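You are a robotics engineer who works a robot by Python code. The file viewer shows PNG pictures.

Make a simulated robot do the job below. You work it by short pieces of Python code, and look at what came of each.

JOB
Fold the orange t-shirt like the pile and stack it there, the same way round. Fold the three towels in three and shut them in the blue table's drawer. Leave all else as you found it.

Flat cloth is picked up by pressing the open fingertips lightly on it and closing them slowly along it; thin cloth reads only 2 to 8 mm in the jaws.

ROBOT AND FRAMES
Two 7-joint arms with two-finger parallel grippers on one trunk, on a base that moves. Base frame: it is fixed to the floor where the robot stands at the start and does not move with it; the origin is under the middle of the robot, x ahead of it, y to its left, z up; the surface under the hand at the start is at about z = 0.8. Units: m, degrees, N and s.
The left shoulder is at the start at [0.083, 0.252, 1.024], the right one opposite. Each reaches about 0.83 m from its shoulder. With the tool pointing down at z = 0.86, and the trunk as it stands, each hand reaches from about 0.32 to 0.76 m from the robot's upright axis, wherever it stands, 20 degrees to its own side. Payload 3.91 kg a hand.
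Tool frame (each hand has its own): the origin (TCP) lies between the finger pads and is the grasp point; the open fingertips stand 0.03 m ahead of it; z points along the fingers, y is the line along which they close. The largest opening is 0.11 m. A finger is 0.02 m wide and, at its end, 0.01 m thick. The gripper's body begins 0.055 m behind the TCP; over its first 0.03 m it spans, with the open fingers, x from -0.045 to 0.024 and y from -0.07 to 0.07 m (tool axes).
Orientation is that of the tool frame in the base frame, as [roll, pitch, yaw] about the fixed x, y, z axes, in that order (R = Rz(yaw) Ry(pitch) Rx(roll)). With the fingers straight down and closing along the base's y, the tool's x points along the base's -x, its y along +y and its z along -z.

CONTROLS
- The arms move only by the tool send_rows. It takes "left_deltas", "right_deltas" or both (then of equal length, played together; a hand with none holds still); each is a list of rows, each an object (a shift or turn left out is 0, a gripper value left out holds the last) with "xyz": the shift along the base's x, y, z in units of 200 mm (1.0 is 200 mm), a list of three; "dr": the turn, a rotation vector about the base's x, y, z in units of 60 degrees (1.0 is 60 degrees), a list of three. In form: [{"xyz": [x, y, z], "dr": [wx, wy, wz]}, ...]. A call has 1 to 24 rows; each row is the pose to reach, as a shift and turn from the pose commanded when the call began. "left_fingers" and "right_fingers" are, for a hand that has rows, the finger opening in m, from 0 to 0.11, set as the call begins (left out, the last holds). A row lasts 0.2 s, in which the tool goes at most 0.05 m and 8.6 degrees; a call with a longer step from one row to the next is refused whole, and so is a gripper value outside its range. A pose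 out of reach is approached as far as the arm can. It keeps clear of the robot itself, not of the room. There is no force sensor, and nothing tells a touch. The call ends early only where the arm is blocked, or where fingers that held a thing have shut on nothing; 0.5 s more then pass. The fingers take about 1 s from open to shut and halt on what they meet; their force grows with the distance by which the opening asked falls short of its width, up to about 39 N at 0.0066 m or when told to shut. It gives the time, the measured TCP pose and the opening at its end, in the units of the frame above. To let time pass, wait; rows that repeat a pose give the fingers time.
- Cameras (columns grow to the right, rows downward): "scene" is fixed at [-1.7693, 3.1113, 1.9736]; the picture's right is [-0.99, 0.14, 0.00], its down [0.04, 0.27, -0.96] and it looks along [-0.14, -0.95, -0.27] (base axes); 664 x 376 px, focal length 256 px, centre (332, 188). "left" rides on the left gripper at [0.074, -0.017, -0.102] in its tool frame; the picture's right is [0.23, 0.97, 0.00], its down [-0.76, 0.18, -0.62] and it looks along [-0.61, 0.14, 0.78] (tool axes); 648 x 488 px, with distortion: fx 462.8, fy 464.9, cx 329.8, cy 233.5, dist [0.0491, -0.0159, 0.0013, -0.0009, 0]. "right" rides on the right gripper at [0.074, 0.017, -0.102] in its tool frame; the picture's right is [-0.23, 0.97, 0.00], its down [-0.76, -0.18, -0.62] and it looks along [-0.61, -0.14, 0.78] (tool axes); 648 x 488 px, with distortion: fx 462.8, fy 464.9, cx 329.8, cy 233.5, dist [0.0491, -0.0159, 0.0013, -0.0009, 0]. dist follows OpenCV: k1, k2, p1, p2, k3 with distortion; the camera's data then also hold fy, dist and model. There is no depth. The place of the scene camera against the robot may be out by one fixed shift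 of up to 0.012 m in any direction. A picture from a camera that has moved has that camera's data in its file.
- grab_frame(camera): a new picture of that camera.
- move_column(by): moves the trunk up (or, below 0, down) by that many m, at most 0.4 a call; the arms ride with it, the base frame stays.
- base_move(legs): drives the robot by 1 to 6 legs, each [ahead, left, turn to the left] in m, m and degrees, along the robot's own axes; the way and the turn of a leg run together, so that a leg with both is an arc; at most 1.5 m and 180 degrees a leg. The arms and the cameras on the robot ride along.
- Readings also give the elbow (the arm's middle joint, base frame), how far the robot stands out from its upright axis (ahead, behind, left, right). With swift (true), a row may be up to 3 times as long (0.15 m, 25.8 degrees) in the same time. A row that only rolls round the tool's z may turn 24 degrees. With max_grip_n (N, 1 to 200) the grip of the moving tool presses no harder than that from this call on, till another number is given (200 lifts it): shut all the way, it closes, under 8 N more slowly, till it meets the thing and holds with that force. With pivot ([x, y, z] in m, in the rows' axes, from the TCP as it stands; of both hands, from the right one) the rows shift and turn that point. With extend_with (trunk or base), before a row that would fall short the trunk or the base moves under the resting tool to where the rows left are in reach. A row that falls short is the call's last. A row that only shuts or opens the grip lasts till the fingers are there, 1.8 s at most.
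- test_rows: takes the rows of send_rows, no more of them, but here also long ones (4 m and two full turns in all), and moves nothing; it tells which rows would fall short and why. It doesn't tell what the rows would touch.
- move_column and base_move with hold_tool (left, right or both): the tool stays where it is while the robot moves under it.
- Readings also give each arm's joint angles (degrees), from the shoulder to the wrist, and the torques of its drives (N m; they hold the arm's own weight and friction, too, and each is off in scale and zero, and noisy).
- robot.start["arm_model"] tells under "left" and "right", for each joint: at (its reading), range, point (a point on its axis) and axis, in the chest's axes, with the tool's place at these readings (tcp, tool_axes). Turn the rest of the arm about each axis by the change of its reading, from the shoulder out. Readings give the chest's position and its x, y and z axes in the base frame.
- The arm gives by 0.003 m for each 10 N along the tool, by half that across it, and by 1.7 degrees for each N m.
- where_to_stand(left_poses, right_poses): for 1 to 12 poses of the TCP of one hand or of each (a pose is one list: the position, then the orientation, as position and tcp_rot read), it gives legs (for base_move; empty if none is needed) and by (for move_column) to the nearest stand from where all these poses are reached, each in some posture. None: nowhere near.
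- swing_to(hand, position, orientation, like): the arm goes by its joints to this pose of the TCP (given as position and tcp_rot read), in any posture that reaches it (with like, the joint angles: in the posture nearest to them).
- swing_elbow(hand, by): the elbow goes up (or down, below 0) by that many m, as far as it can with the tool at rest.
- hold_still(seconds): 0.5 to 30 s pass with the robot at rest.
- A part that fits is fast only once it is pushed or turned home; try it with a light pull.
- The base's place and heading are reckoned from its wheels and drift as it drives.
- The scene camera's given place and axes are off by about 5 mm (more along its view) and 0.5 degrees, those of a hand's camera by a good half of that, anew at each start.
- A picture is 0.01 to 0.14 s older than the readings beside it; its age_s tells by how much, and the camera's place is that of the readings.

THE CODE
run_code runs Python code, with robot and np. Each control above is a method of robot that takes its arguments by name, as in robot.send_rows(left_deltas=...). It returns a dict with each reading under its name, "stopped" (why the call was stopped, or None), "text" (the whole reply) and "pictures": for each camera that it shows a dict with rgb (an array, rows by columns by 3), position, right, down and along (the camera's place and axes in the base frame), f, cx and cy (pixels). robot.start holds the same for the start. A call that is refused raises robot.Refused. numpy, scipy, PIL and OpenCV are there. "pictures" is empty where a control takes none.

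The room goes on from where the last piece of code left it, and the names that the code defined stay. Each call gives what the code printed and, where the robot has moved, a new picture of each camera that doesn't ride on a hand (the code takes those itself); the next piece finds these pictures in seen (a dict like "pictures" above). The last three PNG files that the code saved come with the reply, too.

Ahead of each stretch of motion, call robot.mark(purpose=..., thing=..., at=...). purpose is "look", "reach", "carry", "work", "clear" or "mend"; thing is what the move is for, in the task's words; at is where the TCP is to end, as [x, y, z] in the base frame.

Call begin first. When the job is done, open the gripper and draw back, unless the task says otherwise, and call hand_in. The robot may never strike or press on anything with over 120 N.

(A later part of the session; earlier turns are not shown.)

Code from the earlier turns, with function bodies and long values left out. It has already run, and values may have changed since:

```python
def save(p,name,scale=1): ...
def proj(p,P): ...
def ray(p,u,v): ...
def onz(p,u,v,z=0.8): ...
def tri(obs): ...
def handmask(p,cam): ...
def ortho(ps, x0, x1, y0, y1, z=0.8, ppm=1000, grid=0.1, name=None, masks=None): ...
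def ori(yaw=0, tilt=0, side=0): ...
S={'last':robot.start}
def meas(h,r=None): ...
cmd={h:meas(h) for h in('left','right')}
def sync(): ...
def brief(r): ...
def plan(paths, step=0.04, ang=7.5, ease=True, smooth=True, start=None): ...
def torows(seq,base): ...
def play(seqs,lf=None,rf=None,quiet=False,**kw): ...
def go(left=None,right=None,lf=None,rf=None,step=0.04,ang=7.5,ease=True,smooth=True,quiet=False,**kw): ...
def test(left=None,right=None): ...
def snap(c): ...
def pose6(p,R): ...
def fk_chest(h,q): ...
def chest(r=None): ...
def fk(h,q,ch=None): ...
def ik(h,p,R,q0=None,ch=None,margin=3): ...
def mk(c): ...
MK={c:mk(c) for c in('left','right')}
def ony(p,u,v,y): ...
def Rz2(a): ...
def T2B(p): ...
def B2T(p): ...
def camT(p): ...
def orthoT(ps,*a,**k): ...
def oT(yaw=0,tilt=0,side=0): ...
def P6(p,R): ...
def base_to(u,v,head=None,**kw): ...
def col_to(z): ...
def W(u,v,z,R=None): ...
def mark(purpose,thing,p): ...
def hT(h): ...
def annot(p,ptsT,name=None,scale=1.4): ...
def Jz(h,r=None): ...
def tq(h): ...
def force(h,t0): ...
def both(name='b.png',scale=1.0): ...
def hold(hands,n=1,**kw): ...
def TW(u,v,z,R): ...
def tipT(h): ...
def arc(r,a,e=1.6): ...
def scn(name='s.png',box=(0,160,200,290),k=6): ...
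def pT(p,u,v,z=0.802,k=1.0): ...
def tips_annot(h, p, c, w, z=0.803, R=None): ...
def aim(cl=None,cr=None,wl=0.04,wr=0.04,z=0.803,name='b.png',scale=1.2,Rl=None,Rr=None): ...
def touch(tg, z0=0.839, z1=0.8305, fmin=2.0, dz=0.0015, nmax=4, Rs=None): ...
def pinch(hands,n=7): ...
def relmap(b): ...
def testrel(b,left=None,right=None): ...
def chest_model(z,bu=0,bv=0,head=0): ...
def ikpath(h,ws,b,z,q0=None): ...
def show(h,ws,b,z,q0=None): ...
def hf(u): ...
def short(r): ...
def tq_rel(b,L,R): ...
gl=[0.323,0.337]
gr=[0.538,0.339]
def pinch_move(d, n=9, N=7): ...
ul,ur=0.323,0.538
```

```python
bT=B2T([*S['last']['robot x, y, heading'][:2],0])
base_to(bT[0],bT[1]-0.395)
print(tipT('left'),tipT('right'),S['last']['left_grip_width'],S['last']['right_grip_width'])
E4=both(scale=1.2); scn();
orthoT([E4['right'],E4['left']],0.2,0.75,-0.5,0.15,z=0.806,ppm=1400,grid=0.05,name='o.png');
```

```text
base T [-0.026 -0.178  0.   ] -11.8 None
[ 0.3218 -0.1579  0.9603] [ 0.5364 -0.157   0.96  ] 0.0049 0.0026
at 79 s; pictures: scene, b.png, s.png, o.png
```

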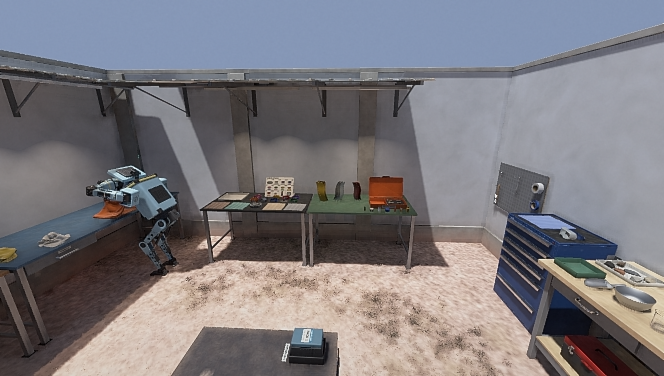

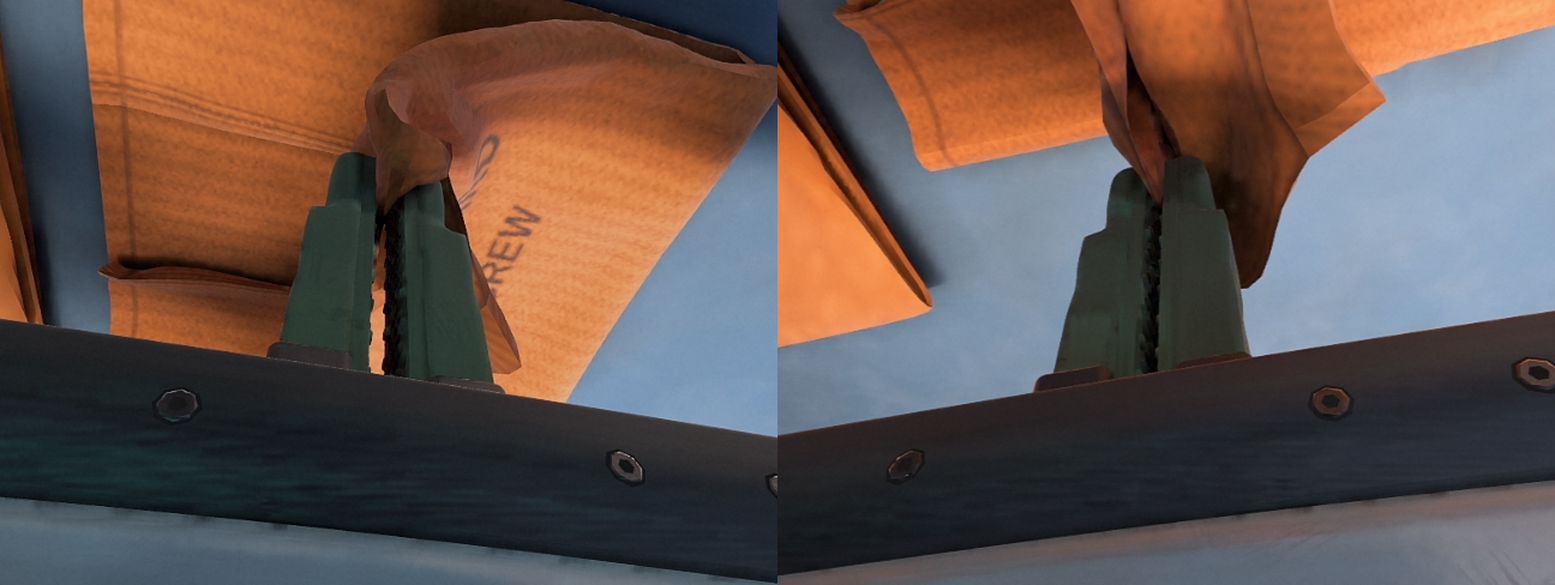

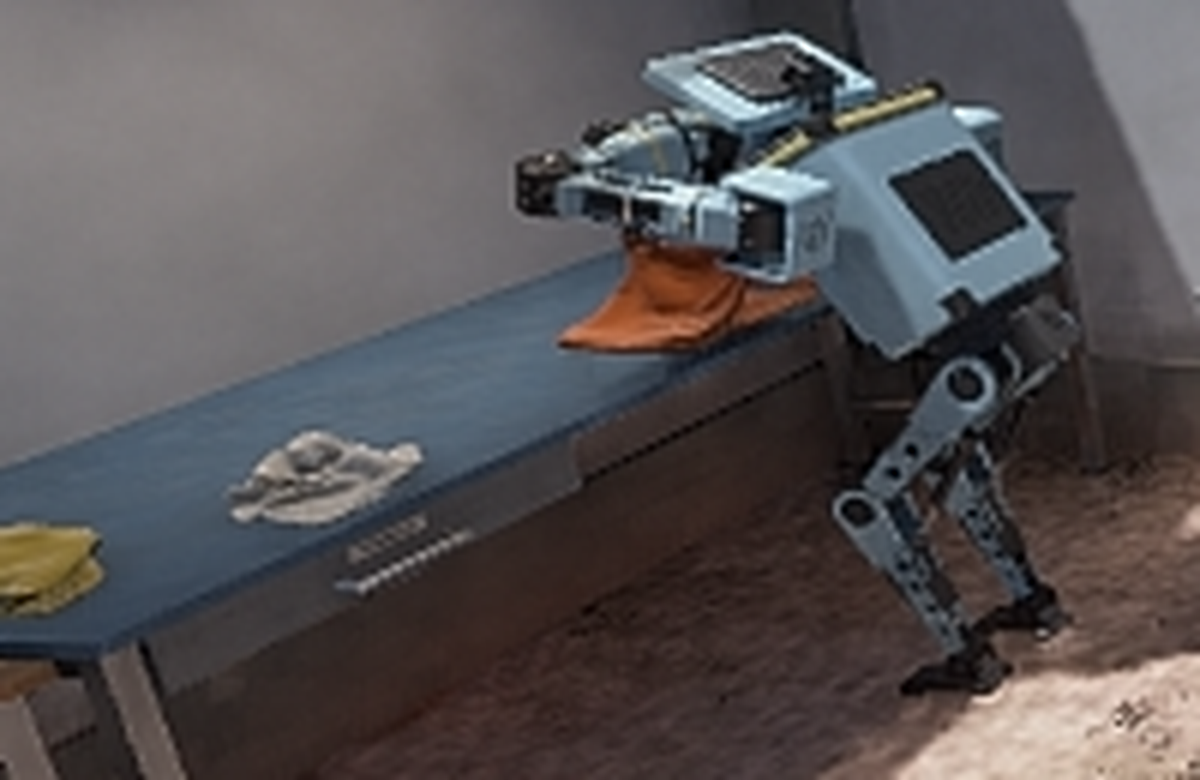

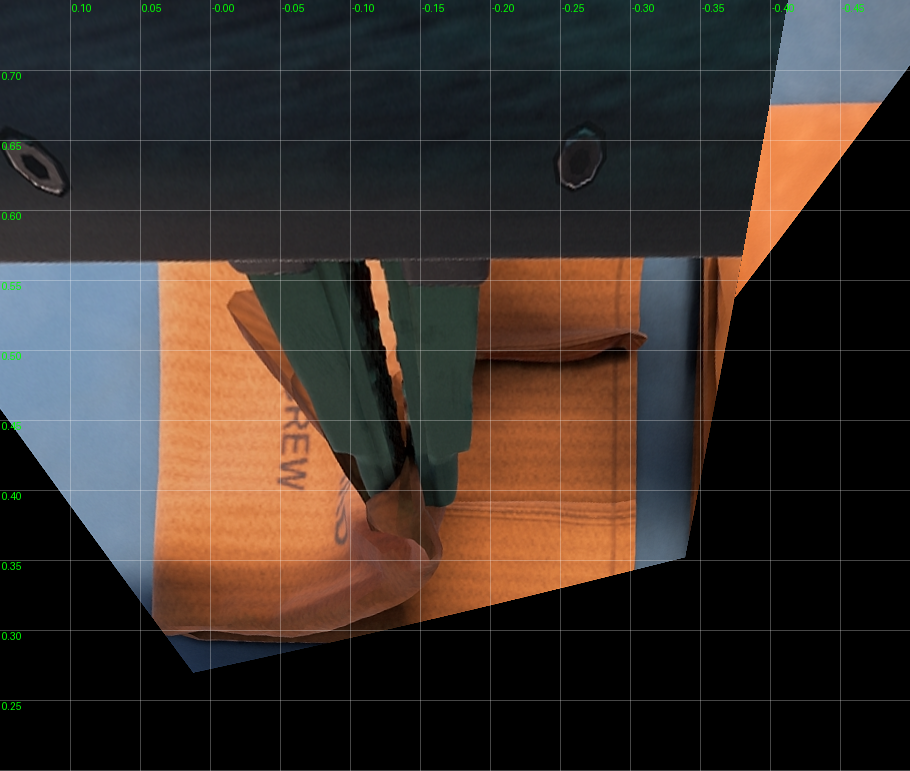

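```python
print(pT(E4['right'],930-777.6,170,0.808,k=1.2),pT(E4['right'],930-777.6,305,0.825,k=1.2),pT(E4['left'],83,0,0.805,k=1.2))
def p1(u): return [TW(u,-0.185,0.925,oT(0,0,4)),TW(u,-0.2,0.905,oT(0,0,8))]
def p2(u): return [TW(u,-0.2,0.905,oT(0,0,8)),TW(u,-0.228,0.87,oT(0,0,24)),TW(u,-0.256,0.836,oT(0,0,40)),TW(u,-0.295,0.838,oT(0,0,30)),TW(u,-0.335,0.855,oT(0,0,15))]
ul,ur=0.325,0.542
tq_rel((-0.026,-0.178,0),p1(ul),p1(ur))
for b in[(-0.026,-0.3,0),(-0.026,-0.33,0),(-0.026,-0.36,0),(-0.04,-0.33,0)]:
    tq_rel(b,p2(ul),p2(ur))
```

```text
[ 0.574 -0.306  0.808] [ 0.653 -0.343  0.825] [ 0.343 -0.303  0.805]
(-0.026, -0.178, 0) every row is in reach
(-0.026, -0.3, 0) every row is in reach
(-0.026, -0.33, 0) every row is in reach
(-0.026, -0.36, 0) right hand would fall short: row 1 (row 1: the arm would meet the robot's body; short by 0.021 m and 1.0 degrees
(-0.04, -0.33, 0) every row is in reach
at 79 s; pictures: scene
```

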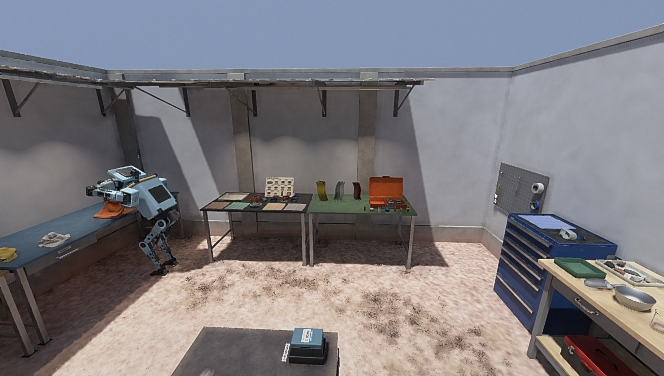

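```python
ul,ur=0.324,0.54
go(left=p1(ul),right=p1(ur),step=0.03,quiet=True)
base_to(-0.026,-0.315,hold_tool='both')
print(tipT('left'),tipT('right'))
go(left=p2(ul)[1:3],right=p2(ur)[1:3],step=0.025,ang=6)
E5=both(scale=1.2); scn();
```

```text
base T [-0.019 -0.318  0.   ] -11.6 None
[ 0.3249 -0.2023  0.9053] [ 0.5403 -0.2029  0.9047]
t=86.1 stopped=None
 left p=[0.2631, -0.3344, 0.8594] rot=[139.8, 0.3, 168.5] w=0.0049 q=[133.3, -6.9, -115.3, 104.5, 107.2, -100.1, 104.8]
 right p=[0.4748, -0.3769, 0.8585] rot=[140.1, 0.2, 168.6] w=0.0026 q=[98.4, 18.0, -71.4, 81.4, 89.2, -63.7, 54.6]
 base=[-0.0812, -0.3076, -11.6] chest=[-0.03, -0.3164, 1.0999] trunk=[-0.354, 0.161]
at 86 s; pictures: scene, b.png, s.png
```

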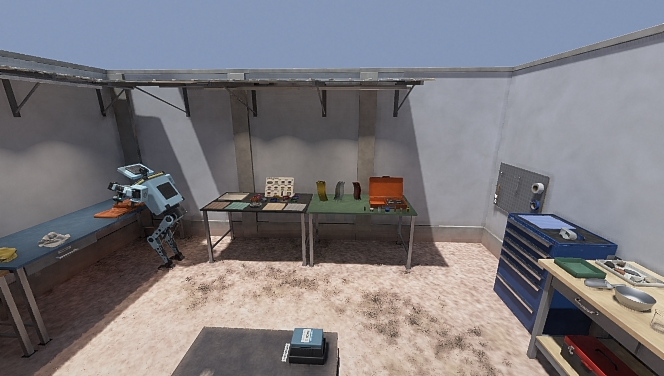

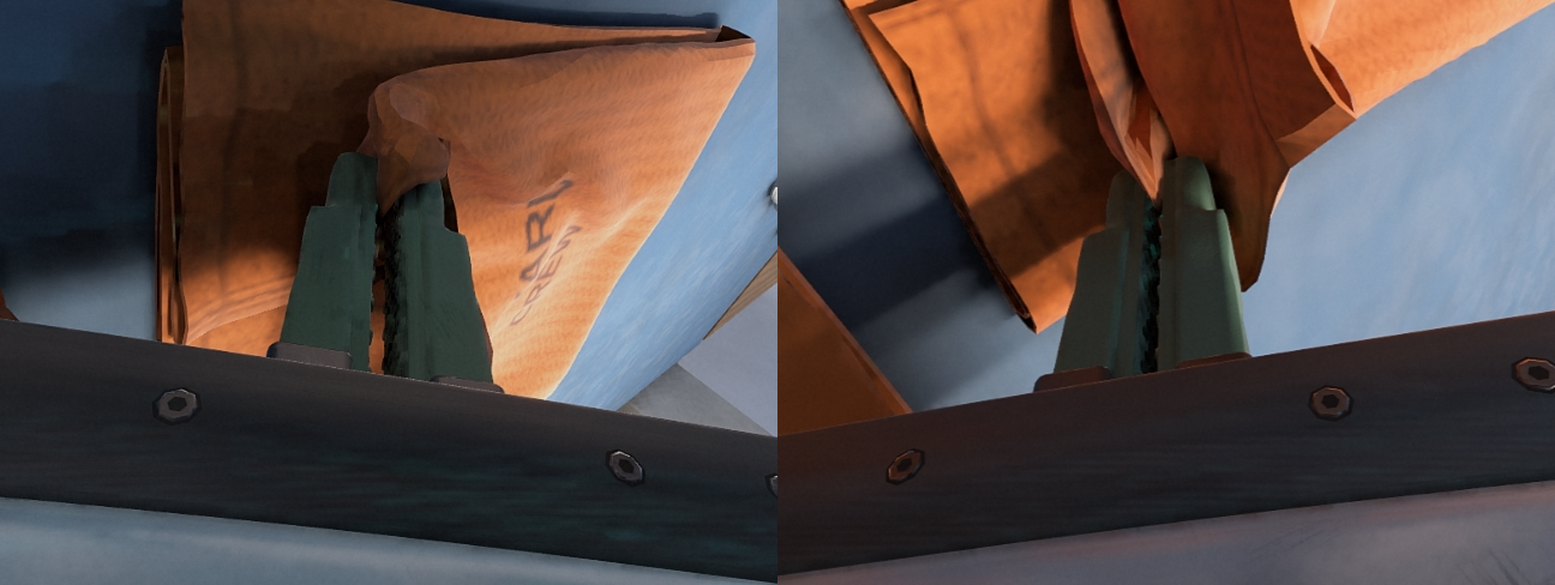

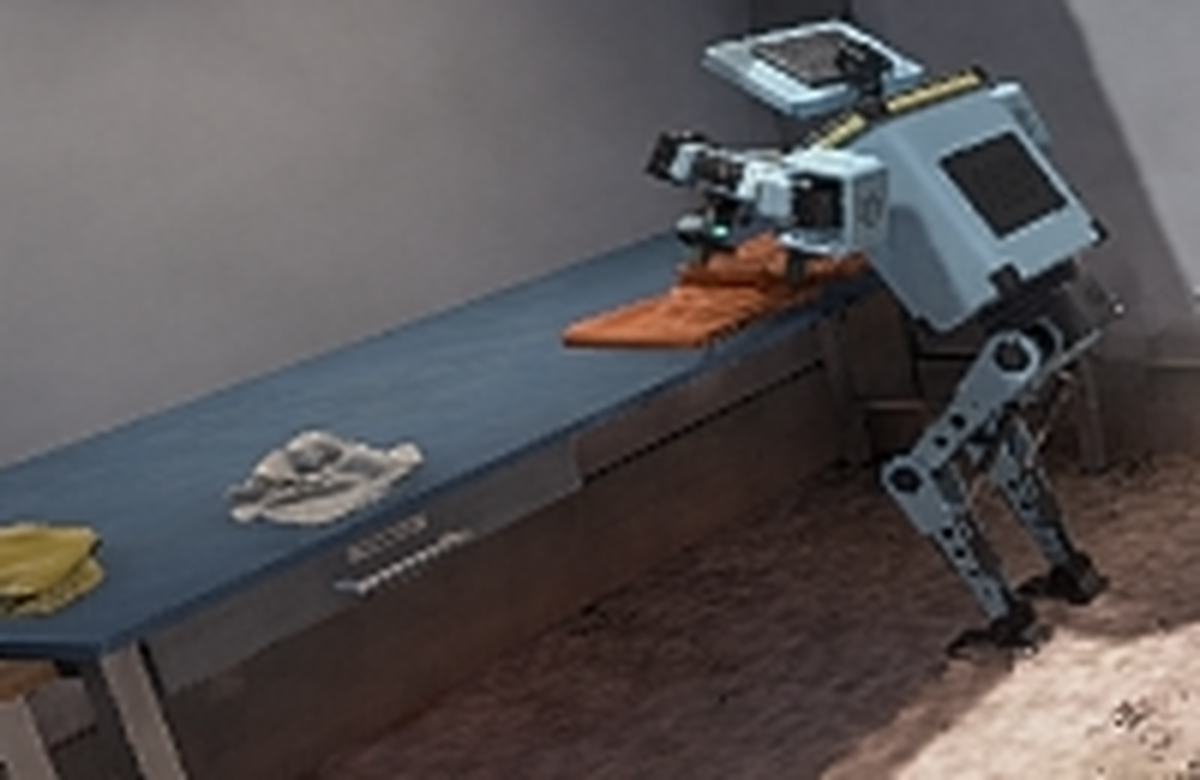

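```python
mark('clear','the orange t-shirt',[0.43,-0.3,0.95])
def p3(u): return [TW(u,-0.262,0.836,oT(0,0,39)),TW(u,-0.297,0.836,oT(0,0,30)),TW(u,-0.338,0.855,oT(0,0,15))]
go(left=p3(ul),right=p3(ur),lf=0.034,rf=0.034,step=0.016,ang=5,quiet=True)
E6=both('a.png',scale=1.2)
go(left=[W(0.315,-0.30,0.93,oT(0,-4,4)),W(0.31,-0.25,0.97,oT(0,-8,4))],right=[W(0.53,-0.30,0.93,oT(0,-4,4)),W(0.53,-0.25,0.97,oT(0,-8,4))],lf=0.055,rf=0.055)
E7=both(scale=1.2)
orthoT([E7['left'],E7['right']],0.2,0.75,-0.5,0.15,z=0.812,ppm=1400,grid=0.05,name='o.png',masks=[MK['left'],MK['right']]);
```

```text
t=89.7 stopped=None
 left p=[0.2543, -0.3065, 0.9703] rot=[175.8, -7.9, 168.5] w=0.0548 q=[137.3, 23.9, -93.2, 123.8, 113.2, -87.6, 97.8]
 right p=[0.47, -0.3493, 0.9703] rot=[176.2, -7.9, 168.7] w=0.0545 q=[122.6, -4.8, -79.2, 55.5, 94.6, -100.4, 62.0]
 base=[-0.0812, -0.3077, -11.6] chest=[-0.0299, -0.3164, 1.0997] trunk=[-0.354, 0.161]
at 90 s; pictures: scene, a.png, b.png, o.png
```

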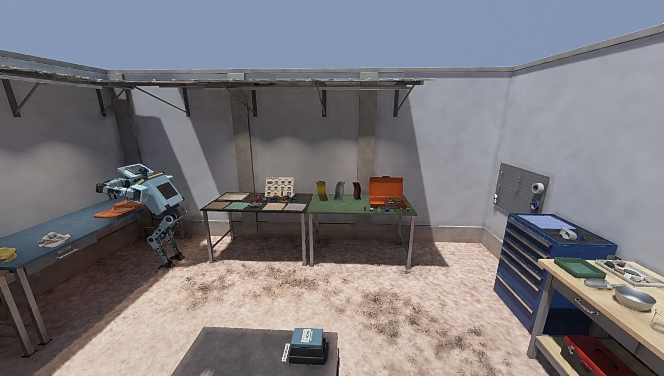

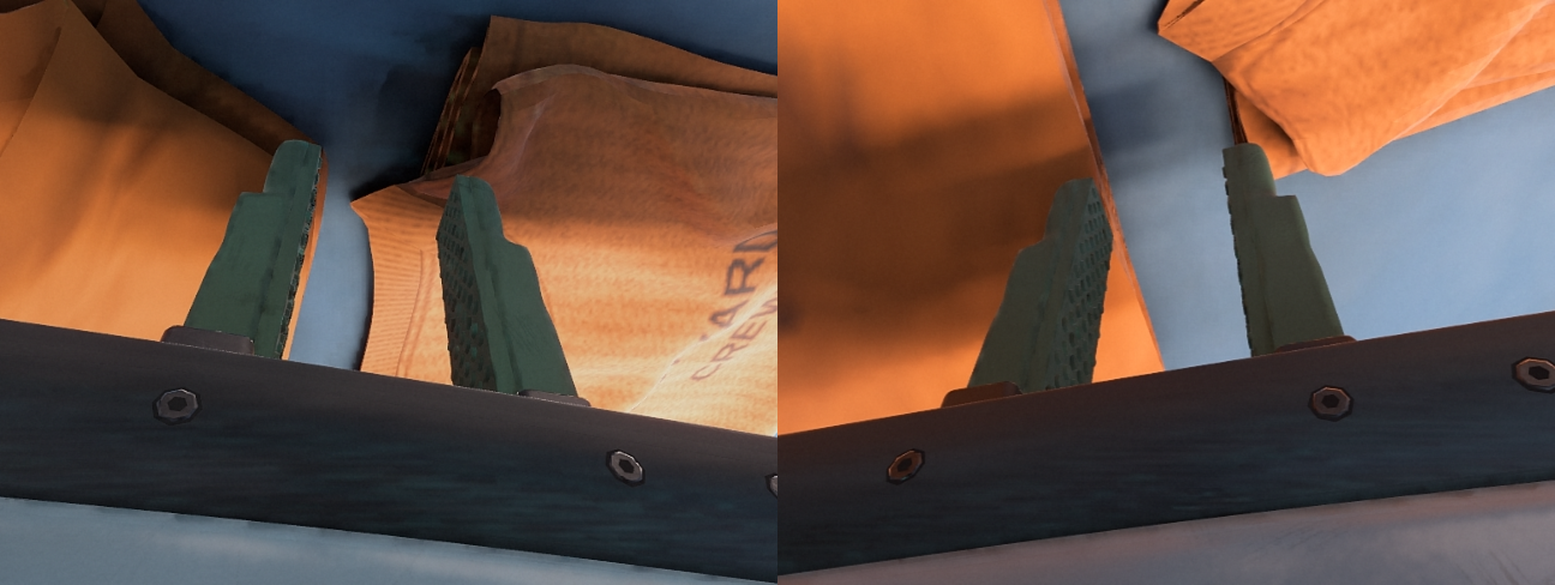

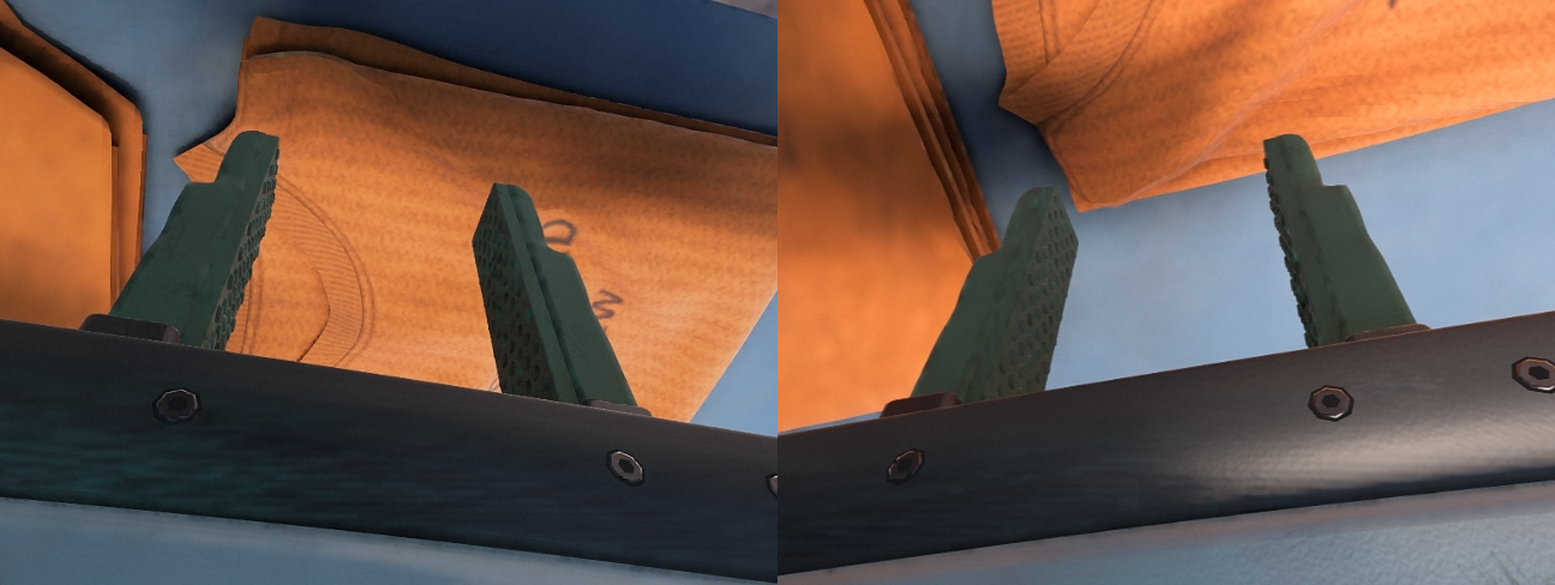

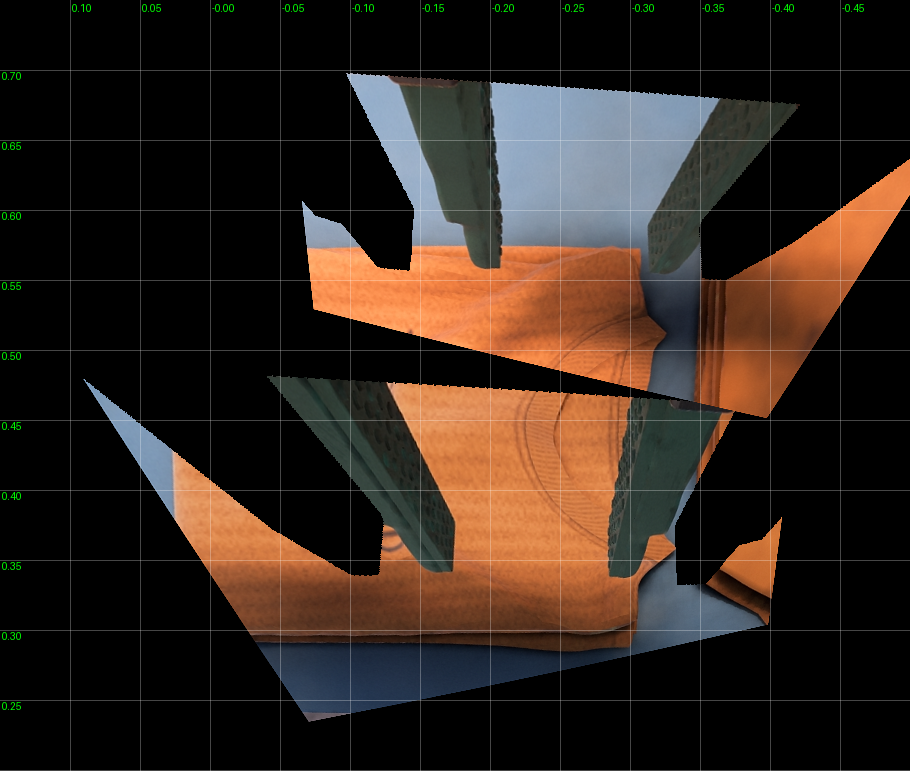

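```python
gl=[0.32,-0.285]; gr=[0.552,-0.286]; Rg=oT(0,0,4.5)
mark('reach','folded orange t-shirt',[0.43,-0.285,0.835])
go(left=[TW(*gl,0.842,Rg)],right=[TW(*gr,0.842,Rg)],quiet=True)
F1=aim(gl,gr,0.055,0.055,z=0.804)
```

```text
at 91 s; pictures: scene, b.png
```

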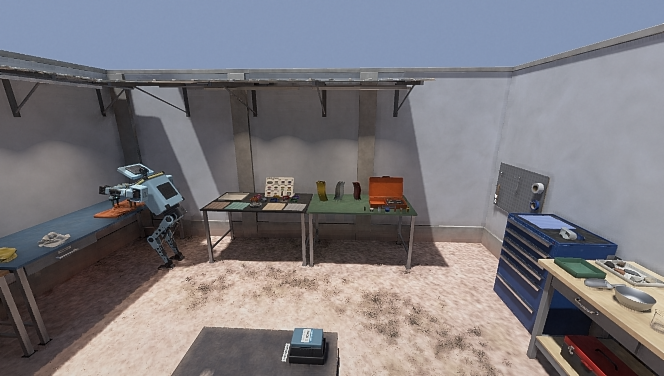

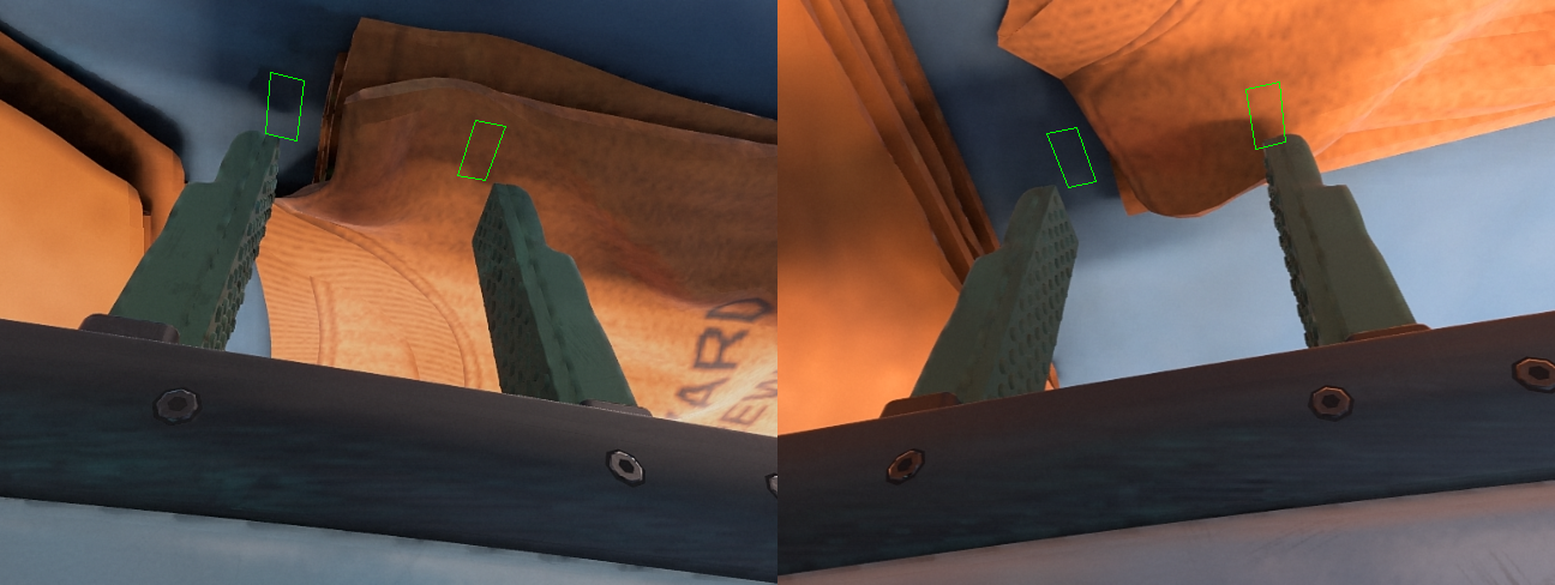

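```python
gl=[0.323,-0.2835]; gr=[0.544,-0.285]
zz=touch({'left':gl,'right':gr},z0=0.848,z1=0.8305,nmax=1)
F2=both('a.png',scale=1.2)
```

```text
left 0.8305 lag 0.0027 (array([1.1, 2.7, 6.1]), 5.1)
right 0.8305 lag 0.0035 (array([ 0.2, -0.4,  6.6]), 6.6)
at 92 s; pictures: scene, a.png
```

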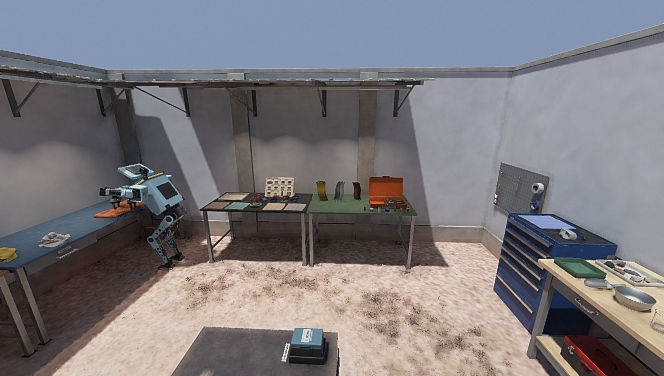

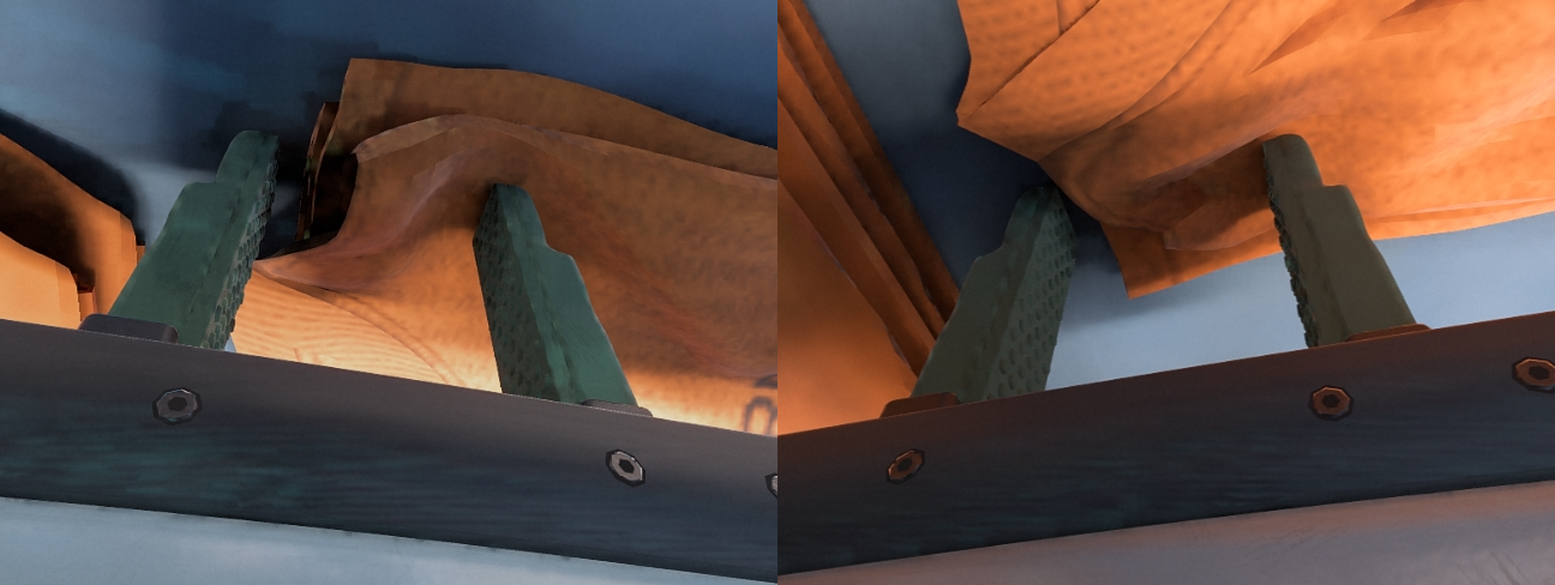

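```python
mark('carry','folded orange t-shirt to the pile',[0.36,-0.485,0.87])
def cl(h,n=13):
    t=B2T(cmd[h][0]+0.03*cmd[h][1].as_matrix()[:,2])
    return [TW(t[0],t[1]+0.019*(i+1)/n,t[2],oT(0,0,4.5+4.5*min(1,(i+1)/7))) for i in range(n)]
play({h:cl(h) for h in cmd},lf=0,rf=0,max_grip_n=7.5)
F3=both('a.png',scale=1.2)
hold(['left','right'],1,lf=0,rf=0,max_grip_n=200)
F4=both(scale=1.2)
```

```text
t=95.4 stopped=None
 left p=[0.2634, -0.3266, 0.8336] rot=[170.8, 0.4, 168.7] w=0.0174 q=[128.2, 13.7, -109.7, 121.6, 89.5, -79.8, 106.5]
 right p=[0.4806, -0.3711, 0.8346] rot=[171.0, 0.1, 168.6] w=0.0194 q=[109.9, 3.6, -85.1, 67.1, 82.6, -81.6, 62.7]
 base=[-0.0812, -0.3077, -11.6] chest=[-0.0307, -0.3165, 1.0988] trunk=[-0.354, 0.161]
t=96.5 stopped=None
 left p=[0.2635, -0.3268, 0.8349] rot=[170.8, 0.0, 168.7] w=0.0078 q=[128.3, 13.8, -109.5, 121.4, 90.0, -79.9, 106.1]
 right p=[0.4805, -0.371, 0.8359] rot=[171.1, 0.2, 168.7] w=0.0070 q=[110.0, 3.6, -85.1, 67.2, 82.6, -81.8, 62.8]
 base=[-0.0812, -0.3077, -11.6] chest=[-0.0309, -0.3164, 1.0988] trunk=[-0.354, 0.161]
at 96 s; pictures: scene, a.png, b.png
```

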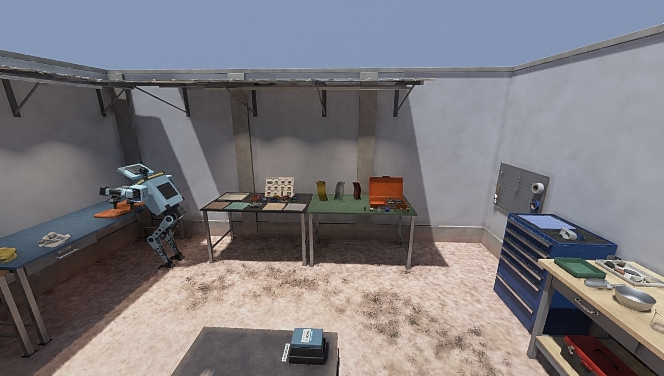

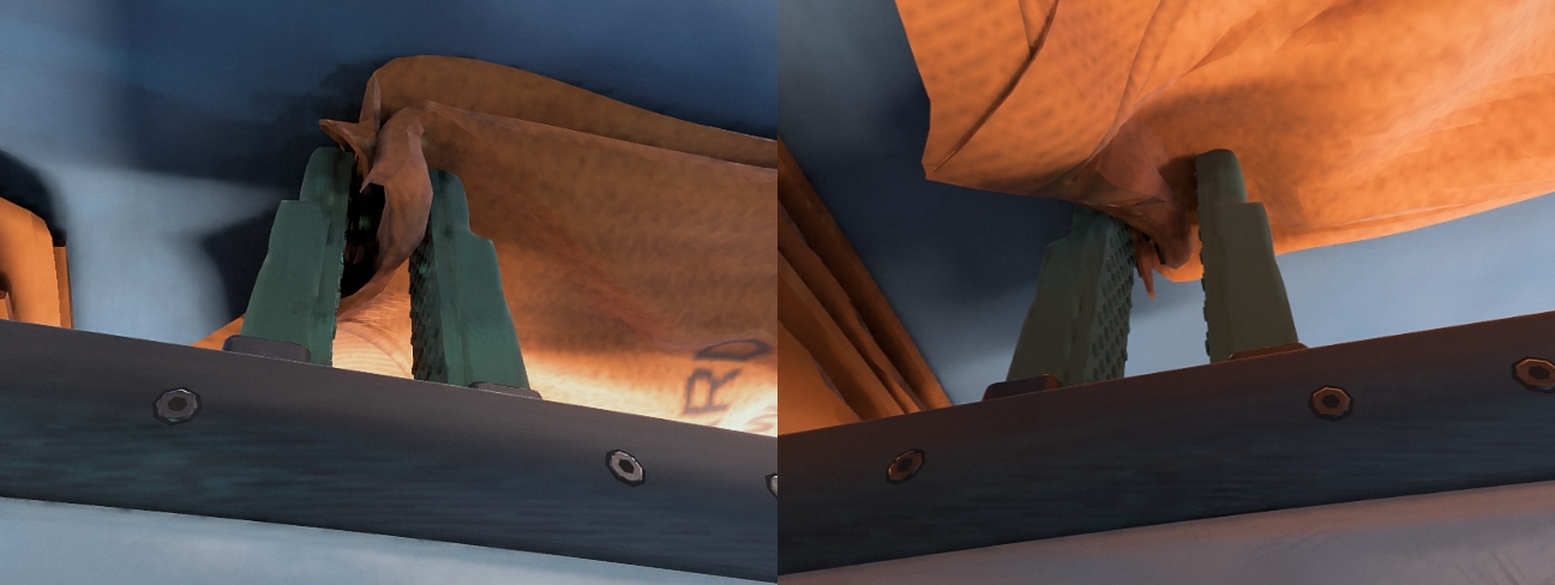

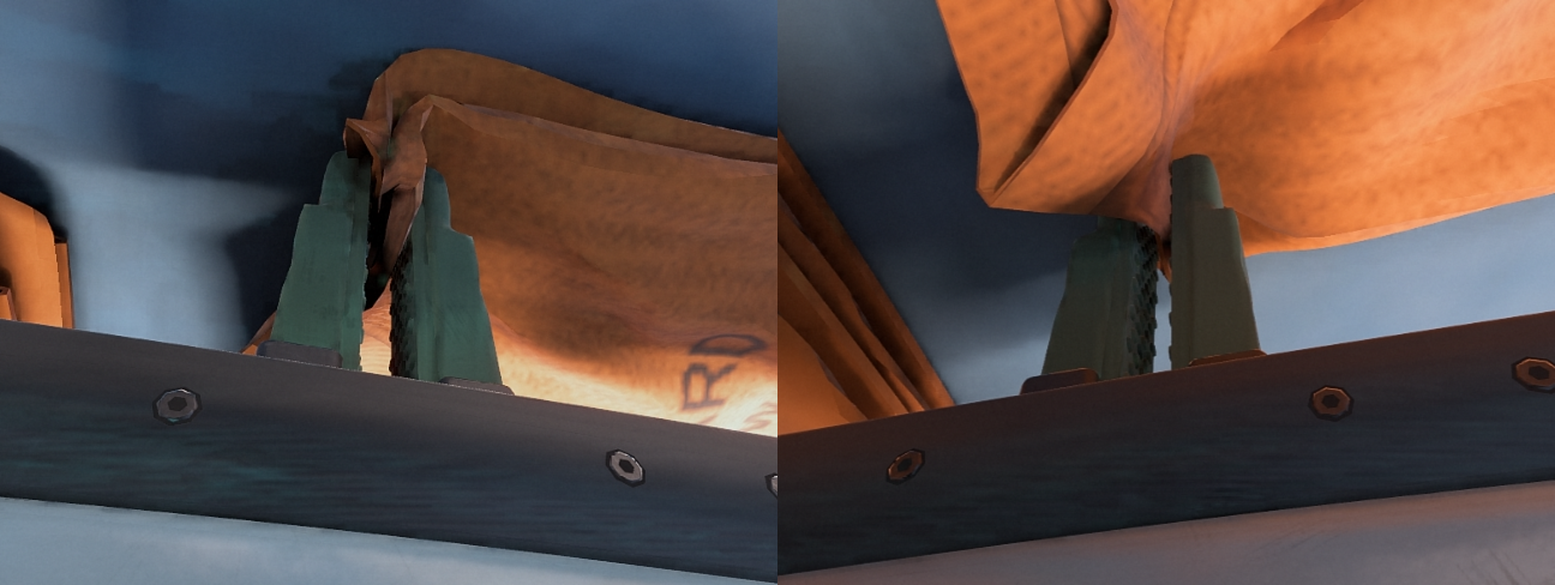

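```python
ul,ur=0.323,0.544
def lf1(u): return [TW(u,-0.26,0.83,oT(0,0,9)),TW(u,-0.25,0.87,oT(0,0,9))]
def lf2(u): return [TW(u,-0.225,0.93,oT(0,0,9)),TW(u,-0.18,0.99,oT(0,0,9))]
test(left=lf1(ul)+lf2(ul),right=lf1(ur)+lf2(ur))
go(left=lf1(ul),right=lf1(ur),step=0.025)
F5=both(scale=1.2); scn();
```

```text
right hand would fall short: row 4 (row 4: the arm would meet the robot's body; short by 0.009 m and 0.0 degrees; the last pose is in reach with the trunk moved by 0.05 m; with extend_with the robot looks for a place from which the rows are in reach)
t=98.1 stopped=None
 left p=[0.2666, -0.3131, 0.8994] rot=[171.0, 0.0, 168.6] w=0.0064 q=[135.0, 18.1, -103.6, 124.8, 98.7, -83.6, 103.8]
 right p=[0.4828, -0.3571, 0.8992] rot=[171.0, 0.0, 168.7] w=0.0064 q=[115.7, 1.6, -82.6, 66.3, 86.6, -86.7, 64.1]
 base=[-0.0812, -0.3077, -11.6] chest=[-0.0298, -0.3163, 1.0996] trunk=[-0.354, 0.161]
at 99 s; pictures: scene, b.png, s.png
```

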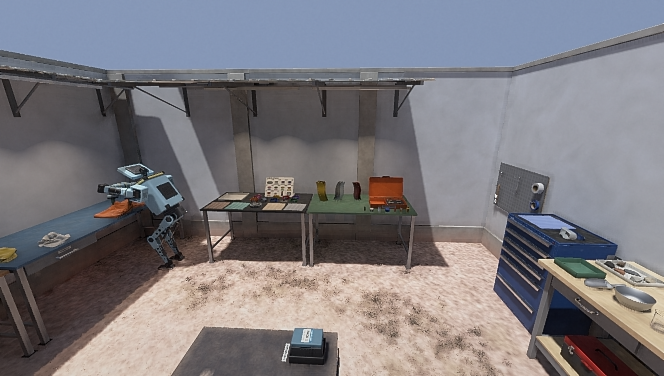

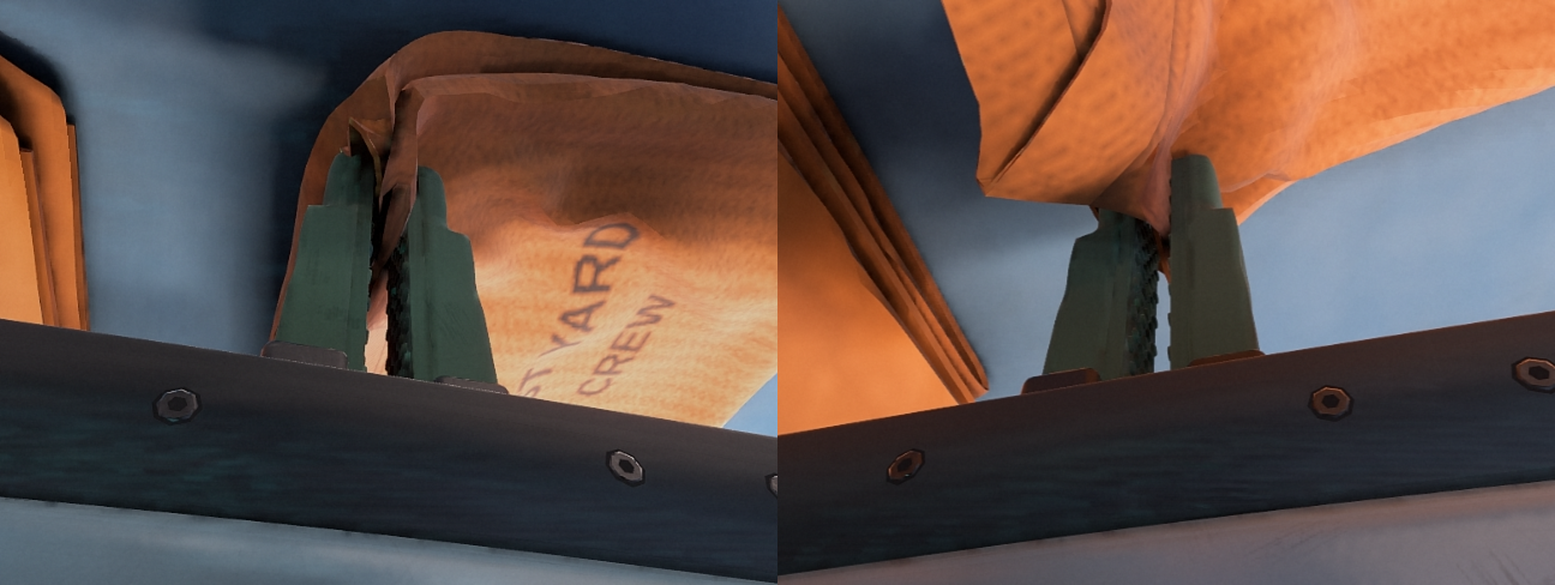

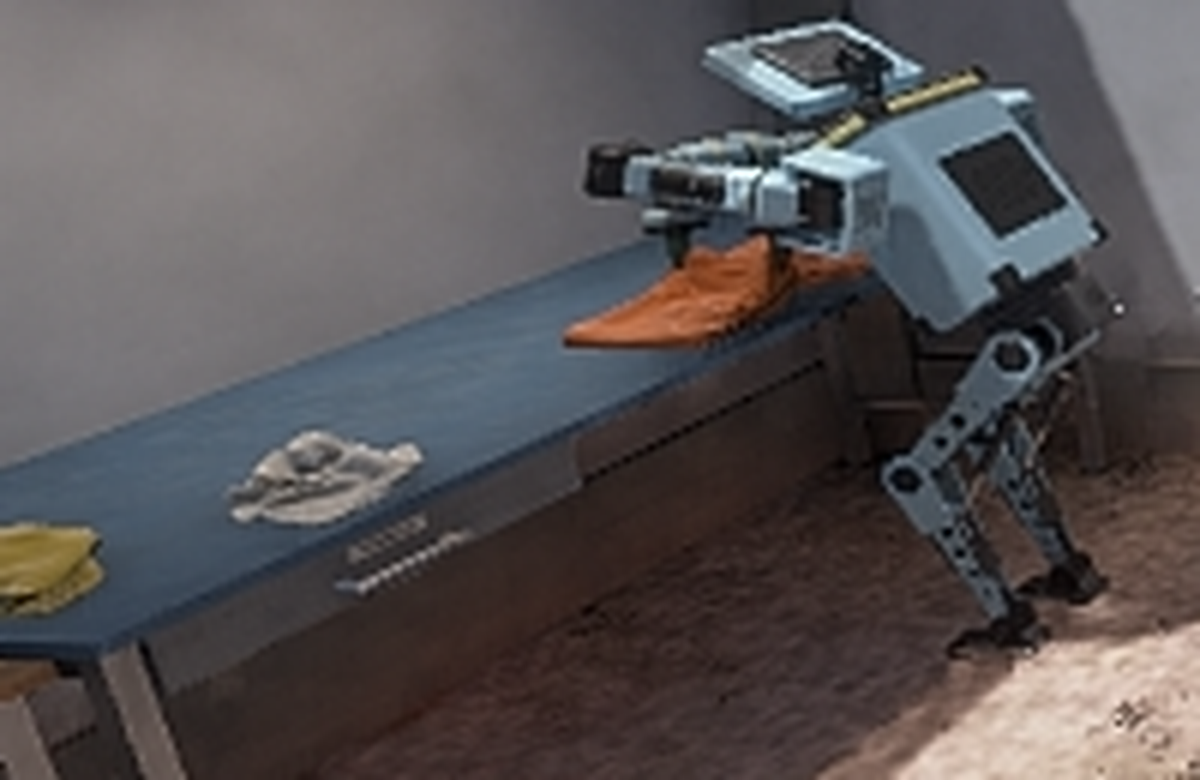

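```python
def lf2(u): return [TW(u,-0.228,0.93,oT(0,0,9)),TW(u,-0.195,0.985,oT(0,0,9))]
go(left=lf2(ul),right=lf2(ur),step=0.03,quiet=True)
col_to(1.258)
brief(S['last']); print(tipT('left'),tipT('right'))
F6=both(scale=1.2); scn(box=(0,140,200,270));
def pair(c,a,z,half=0.1105,lean=9,dy=0):
    # c: centre (u,v); a: yaw of the pair (0: left hand near, right far)
    d=np.array([np.cos(np.radians(a)),np.sin(np.radians(a))])
    R=oT(a,0,lean)
    return TW(*(np.array(c)-half*d),z,R),TW(*(np.array(c)+half*d),z,R)
ws=[pair((0.44,-0.215),-15,1.16),pair((0.47,-0.26),-45,1.165),pair((0.52,-0.31),-75,1.165),pair((0.55,-0.32),-90,1.165)]
test(left=[w[0] for w in ws],right=[w[1] for w in ws])
```

```text
chest [-0.0499, -0.3121, 1.1847] [0.9053, -0.1816, -0.384] None
t=103.8 stopped=None
 left p=[0.2782, -0.2596, 1.0949] rot=[171.1, -0.2, 168.6] w=0.0064 q=[139.1, 30.1, -97.0, 124.2, 113.1, -91.8, 91.1]
 right p=[0.4948, -0.3027, 1.0949] rot=[171.2, -0.2, 168.7] w=0.0064 q=[120.0, -15.2, -78.6, 37.6, 92.3, -94.4, 53.9]
 base=[-0.0812, -0.3077, -11.6] chest=[-0.0499, -0.3121, 1.1847] trunk=[-0.436, 0.078]
[ 0.3239 -0.1948  1.0653] [ 0.5448 -0.1943  1.0653]
every row is in reach
at 104 s; pictures: scene, b.png, s.png
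```

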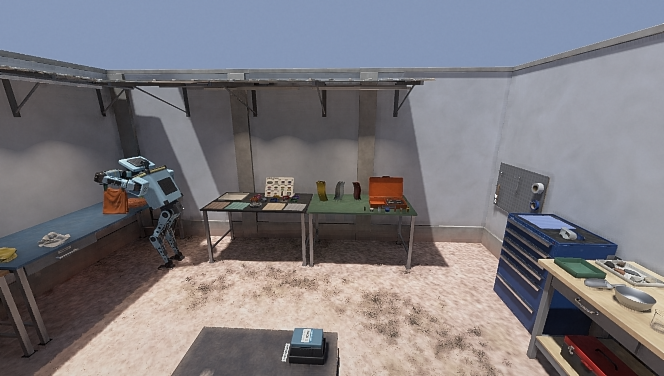

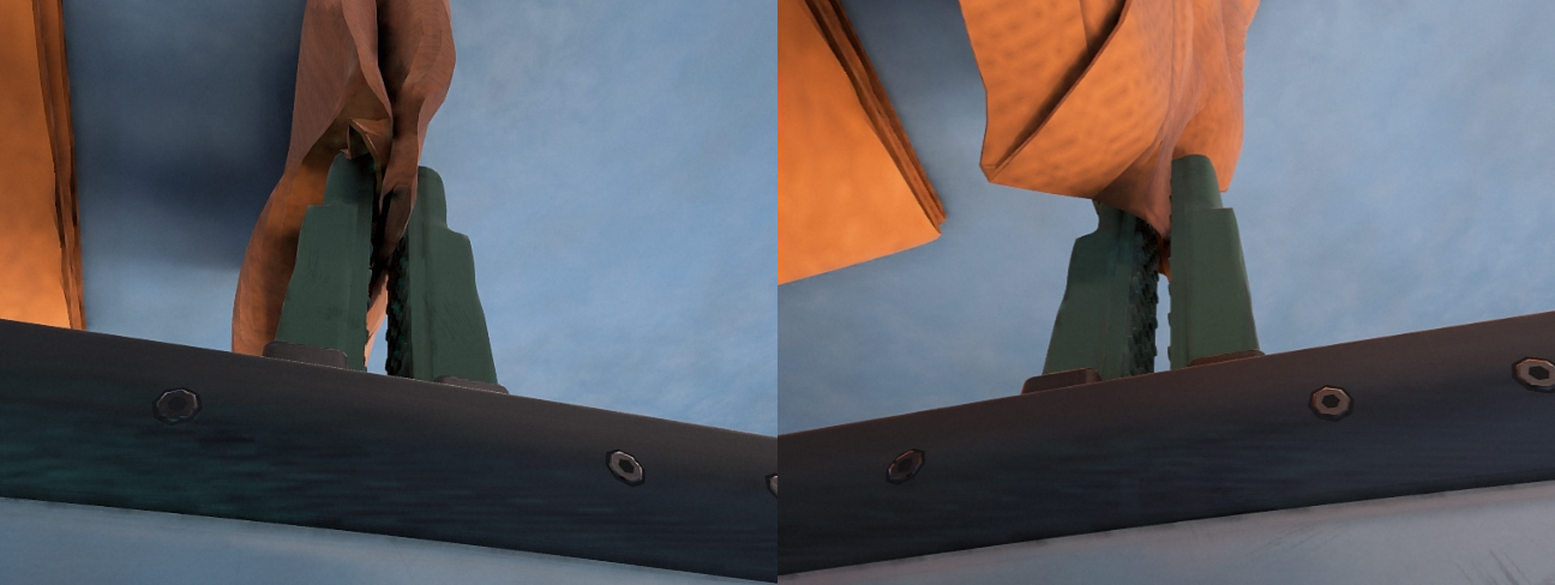

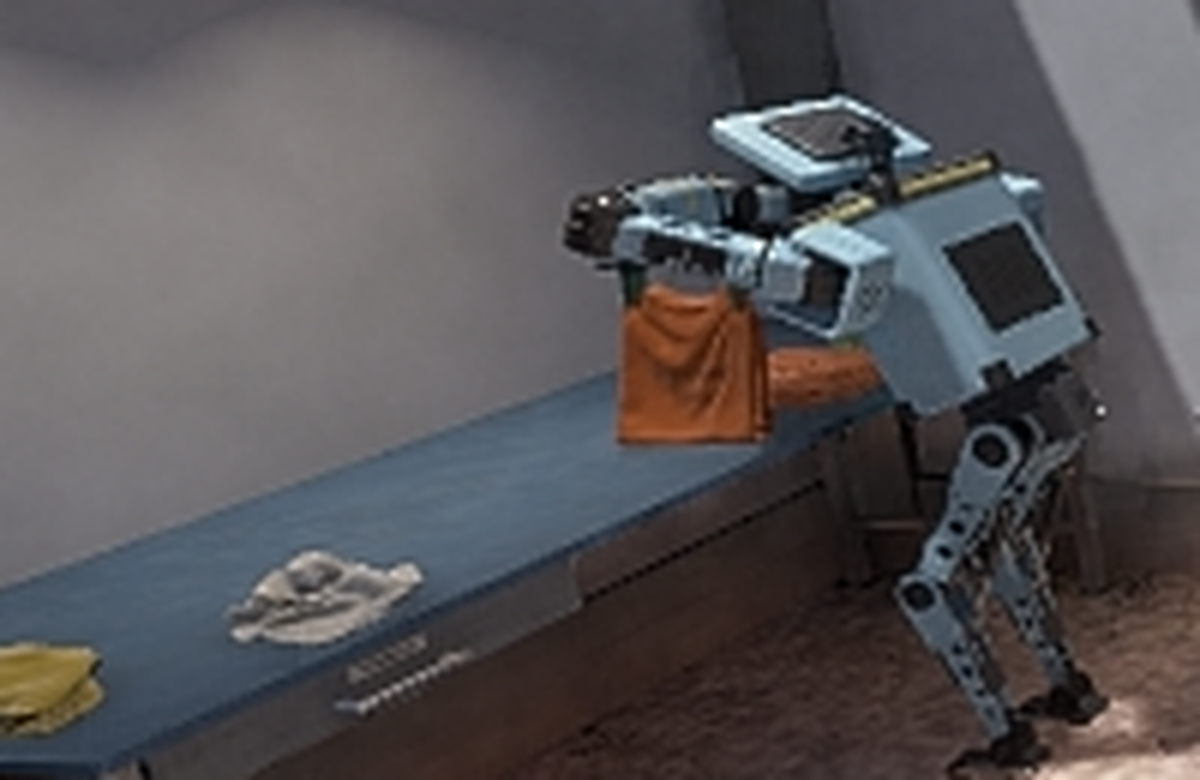

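```python
print(pT(F6['right'],941-777.6,234,0.825,k=1.2),pT(F5['right'],962-777.6,404,0.825,k=1.2),pT(F5['left'],20,150,0.825,k=1.2))
H=0.1125
ws=[pair((0.435,-0.2),0,1.125,H),pair((0.44,-0.215),-15,1.155,H),pair((0.47,-0.26),-45,1.165,H),pair((0.52,-0.305),-75,1.165,H),pair((0.56,-0.318),-90,1.165,H)]
go(left=[w[0] for w in ws],right=[w[1] for w in ws],step=0.025,ang=6,quiet=True)
base_to(0.03,-0.485)
print(tipT('left'),tipT('right'),S['last']['left_grip_width'],S['last']['right_grip_width'])
F7=both(scale=1.2); scn(box=(0,140,200,270));
orthoT([F7['left'],F7['right']],0.25,0.85,-1.0,-0.25,z=0.825,ppm=1400,grid=0.05,name='o.png',masks=[MK['left'],MK['right']]);
```

```text
[ 0.657 -0.362  0.825] [ 0.64  -0.363  0.825] [ 0.351 -0.355  0.825]
OFF left 0.2486
OFF right 0.2502
STOP time: 105.0
left_position: [0.2757, -0.2622, 1.1087]
left_tcp_rot: [171.1, 0.0, 168.6]
left_grip_width: 0.0064
left_joint angles: [140.3, 29.8, -95.7, 123.4, 114.9, -92.9, 91.0]
left_joint torques: [12.18, 1.02, 7.25, -2.7, 0.18, -0.36, -0.08]
left_elbow: [0.309, 0.0151, 1.316]
right_position: [0.4935, -0.3027, 1.0999]
right_tcp_rot: [171.1, 0.0, 168.7]
right_grip_width: 0.0064
right_joint angles: [120.4, -15.1, -78.3, 37.8, 92.3, -94.7, 54.2]
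right_joint torques: [21.46, 1.36, 6.85, -0.53, -0.11, 0.1, -0.16]
right_elbow: [0.2439, -0.511, 1.2261]
right hand out of reach, approached as far as the arm can: row 1 (row 1: the arm would meet the robot's body; short by 0.009 m and 0.0 degrees)
left joints allow a turn about the tool's z of: [270.0, -90.0]
right joints allow a turn about the tool's z of: [110.0, -220.0]
trunk travel left (down, up): [-0.436, 0.078]
robot x, y, heading: [-0.0812, -0.3077, -11.6]
stands out: [0.62, 0.28, 0.46, 0.32]
chest position: [-0.0508, -0.3122, 1.1847]
chest axes: [[0.9056, -0.1816, -0.3833], [0.1966, 0.9805, 0.0001], [0.3758, -0.0754, 0.9236]]
base T [ 0.031 -0.482  0.   ] -11.1 None
[ 0.3726 -0.3639  1.0792] [ 0.5942 -0.3605  1.0702] 0.0064 0.0064
at 108 s; pictures: scene, b.png, s.png, o.png
```

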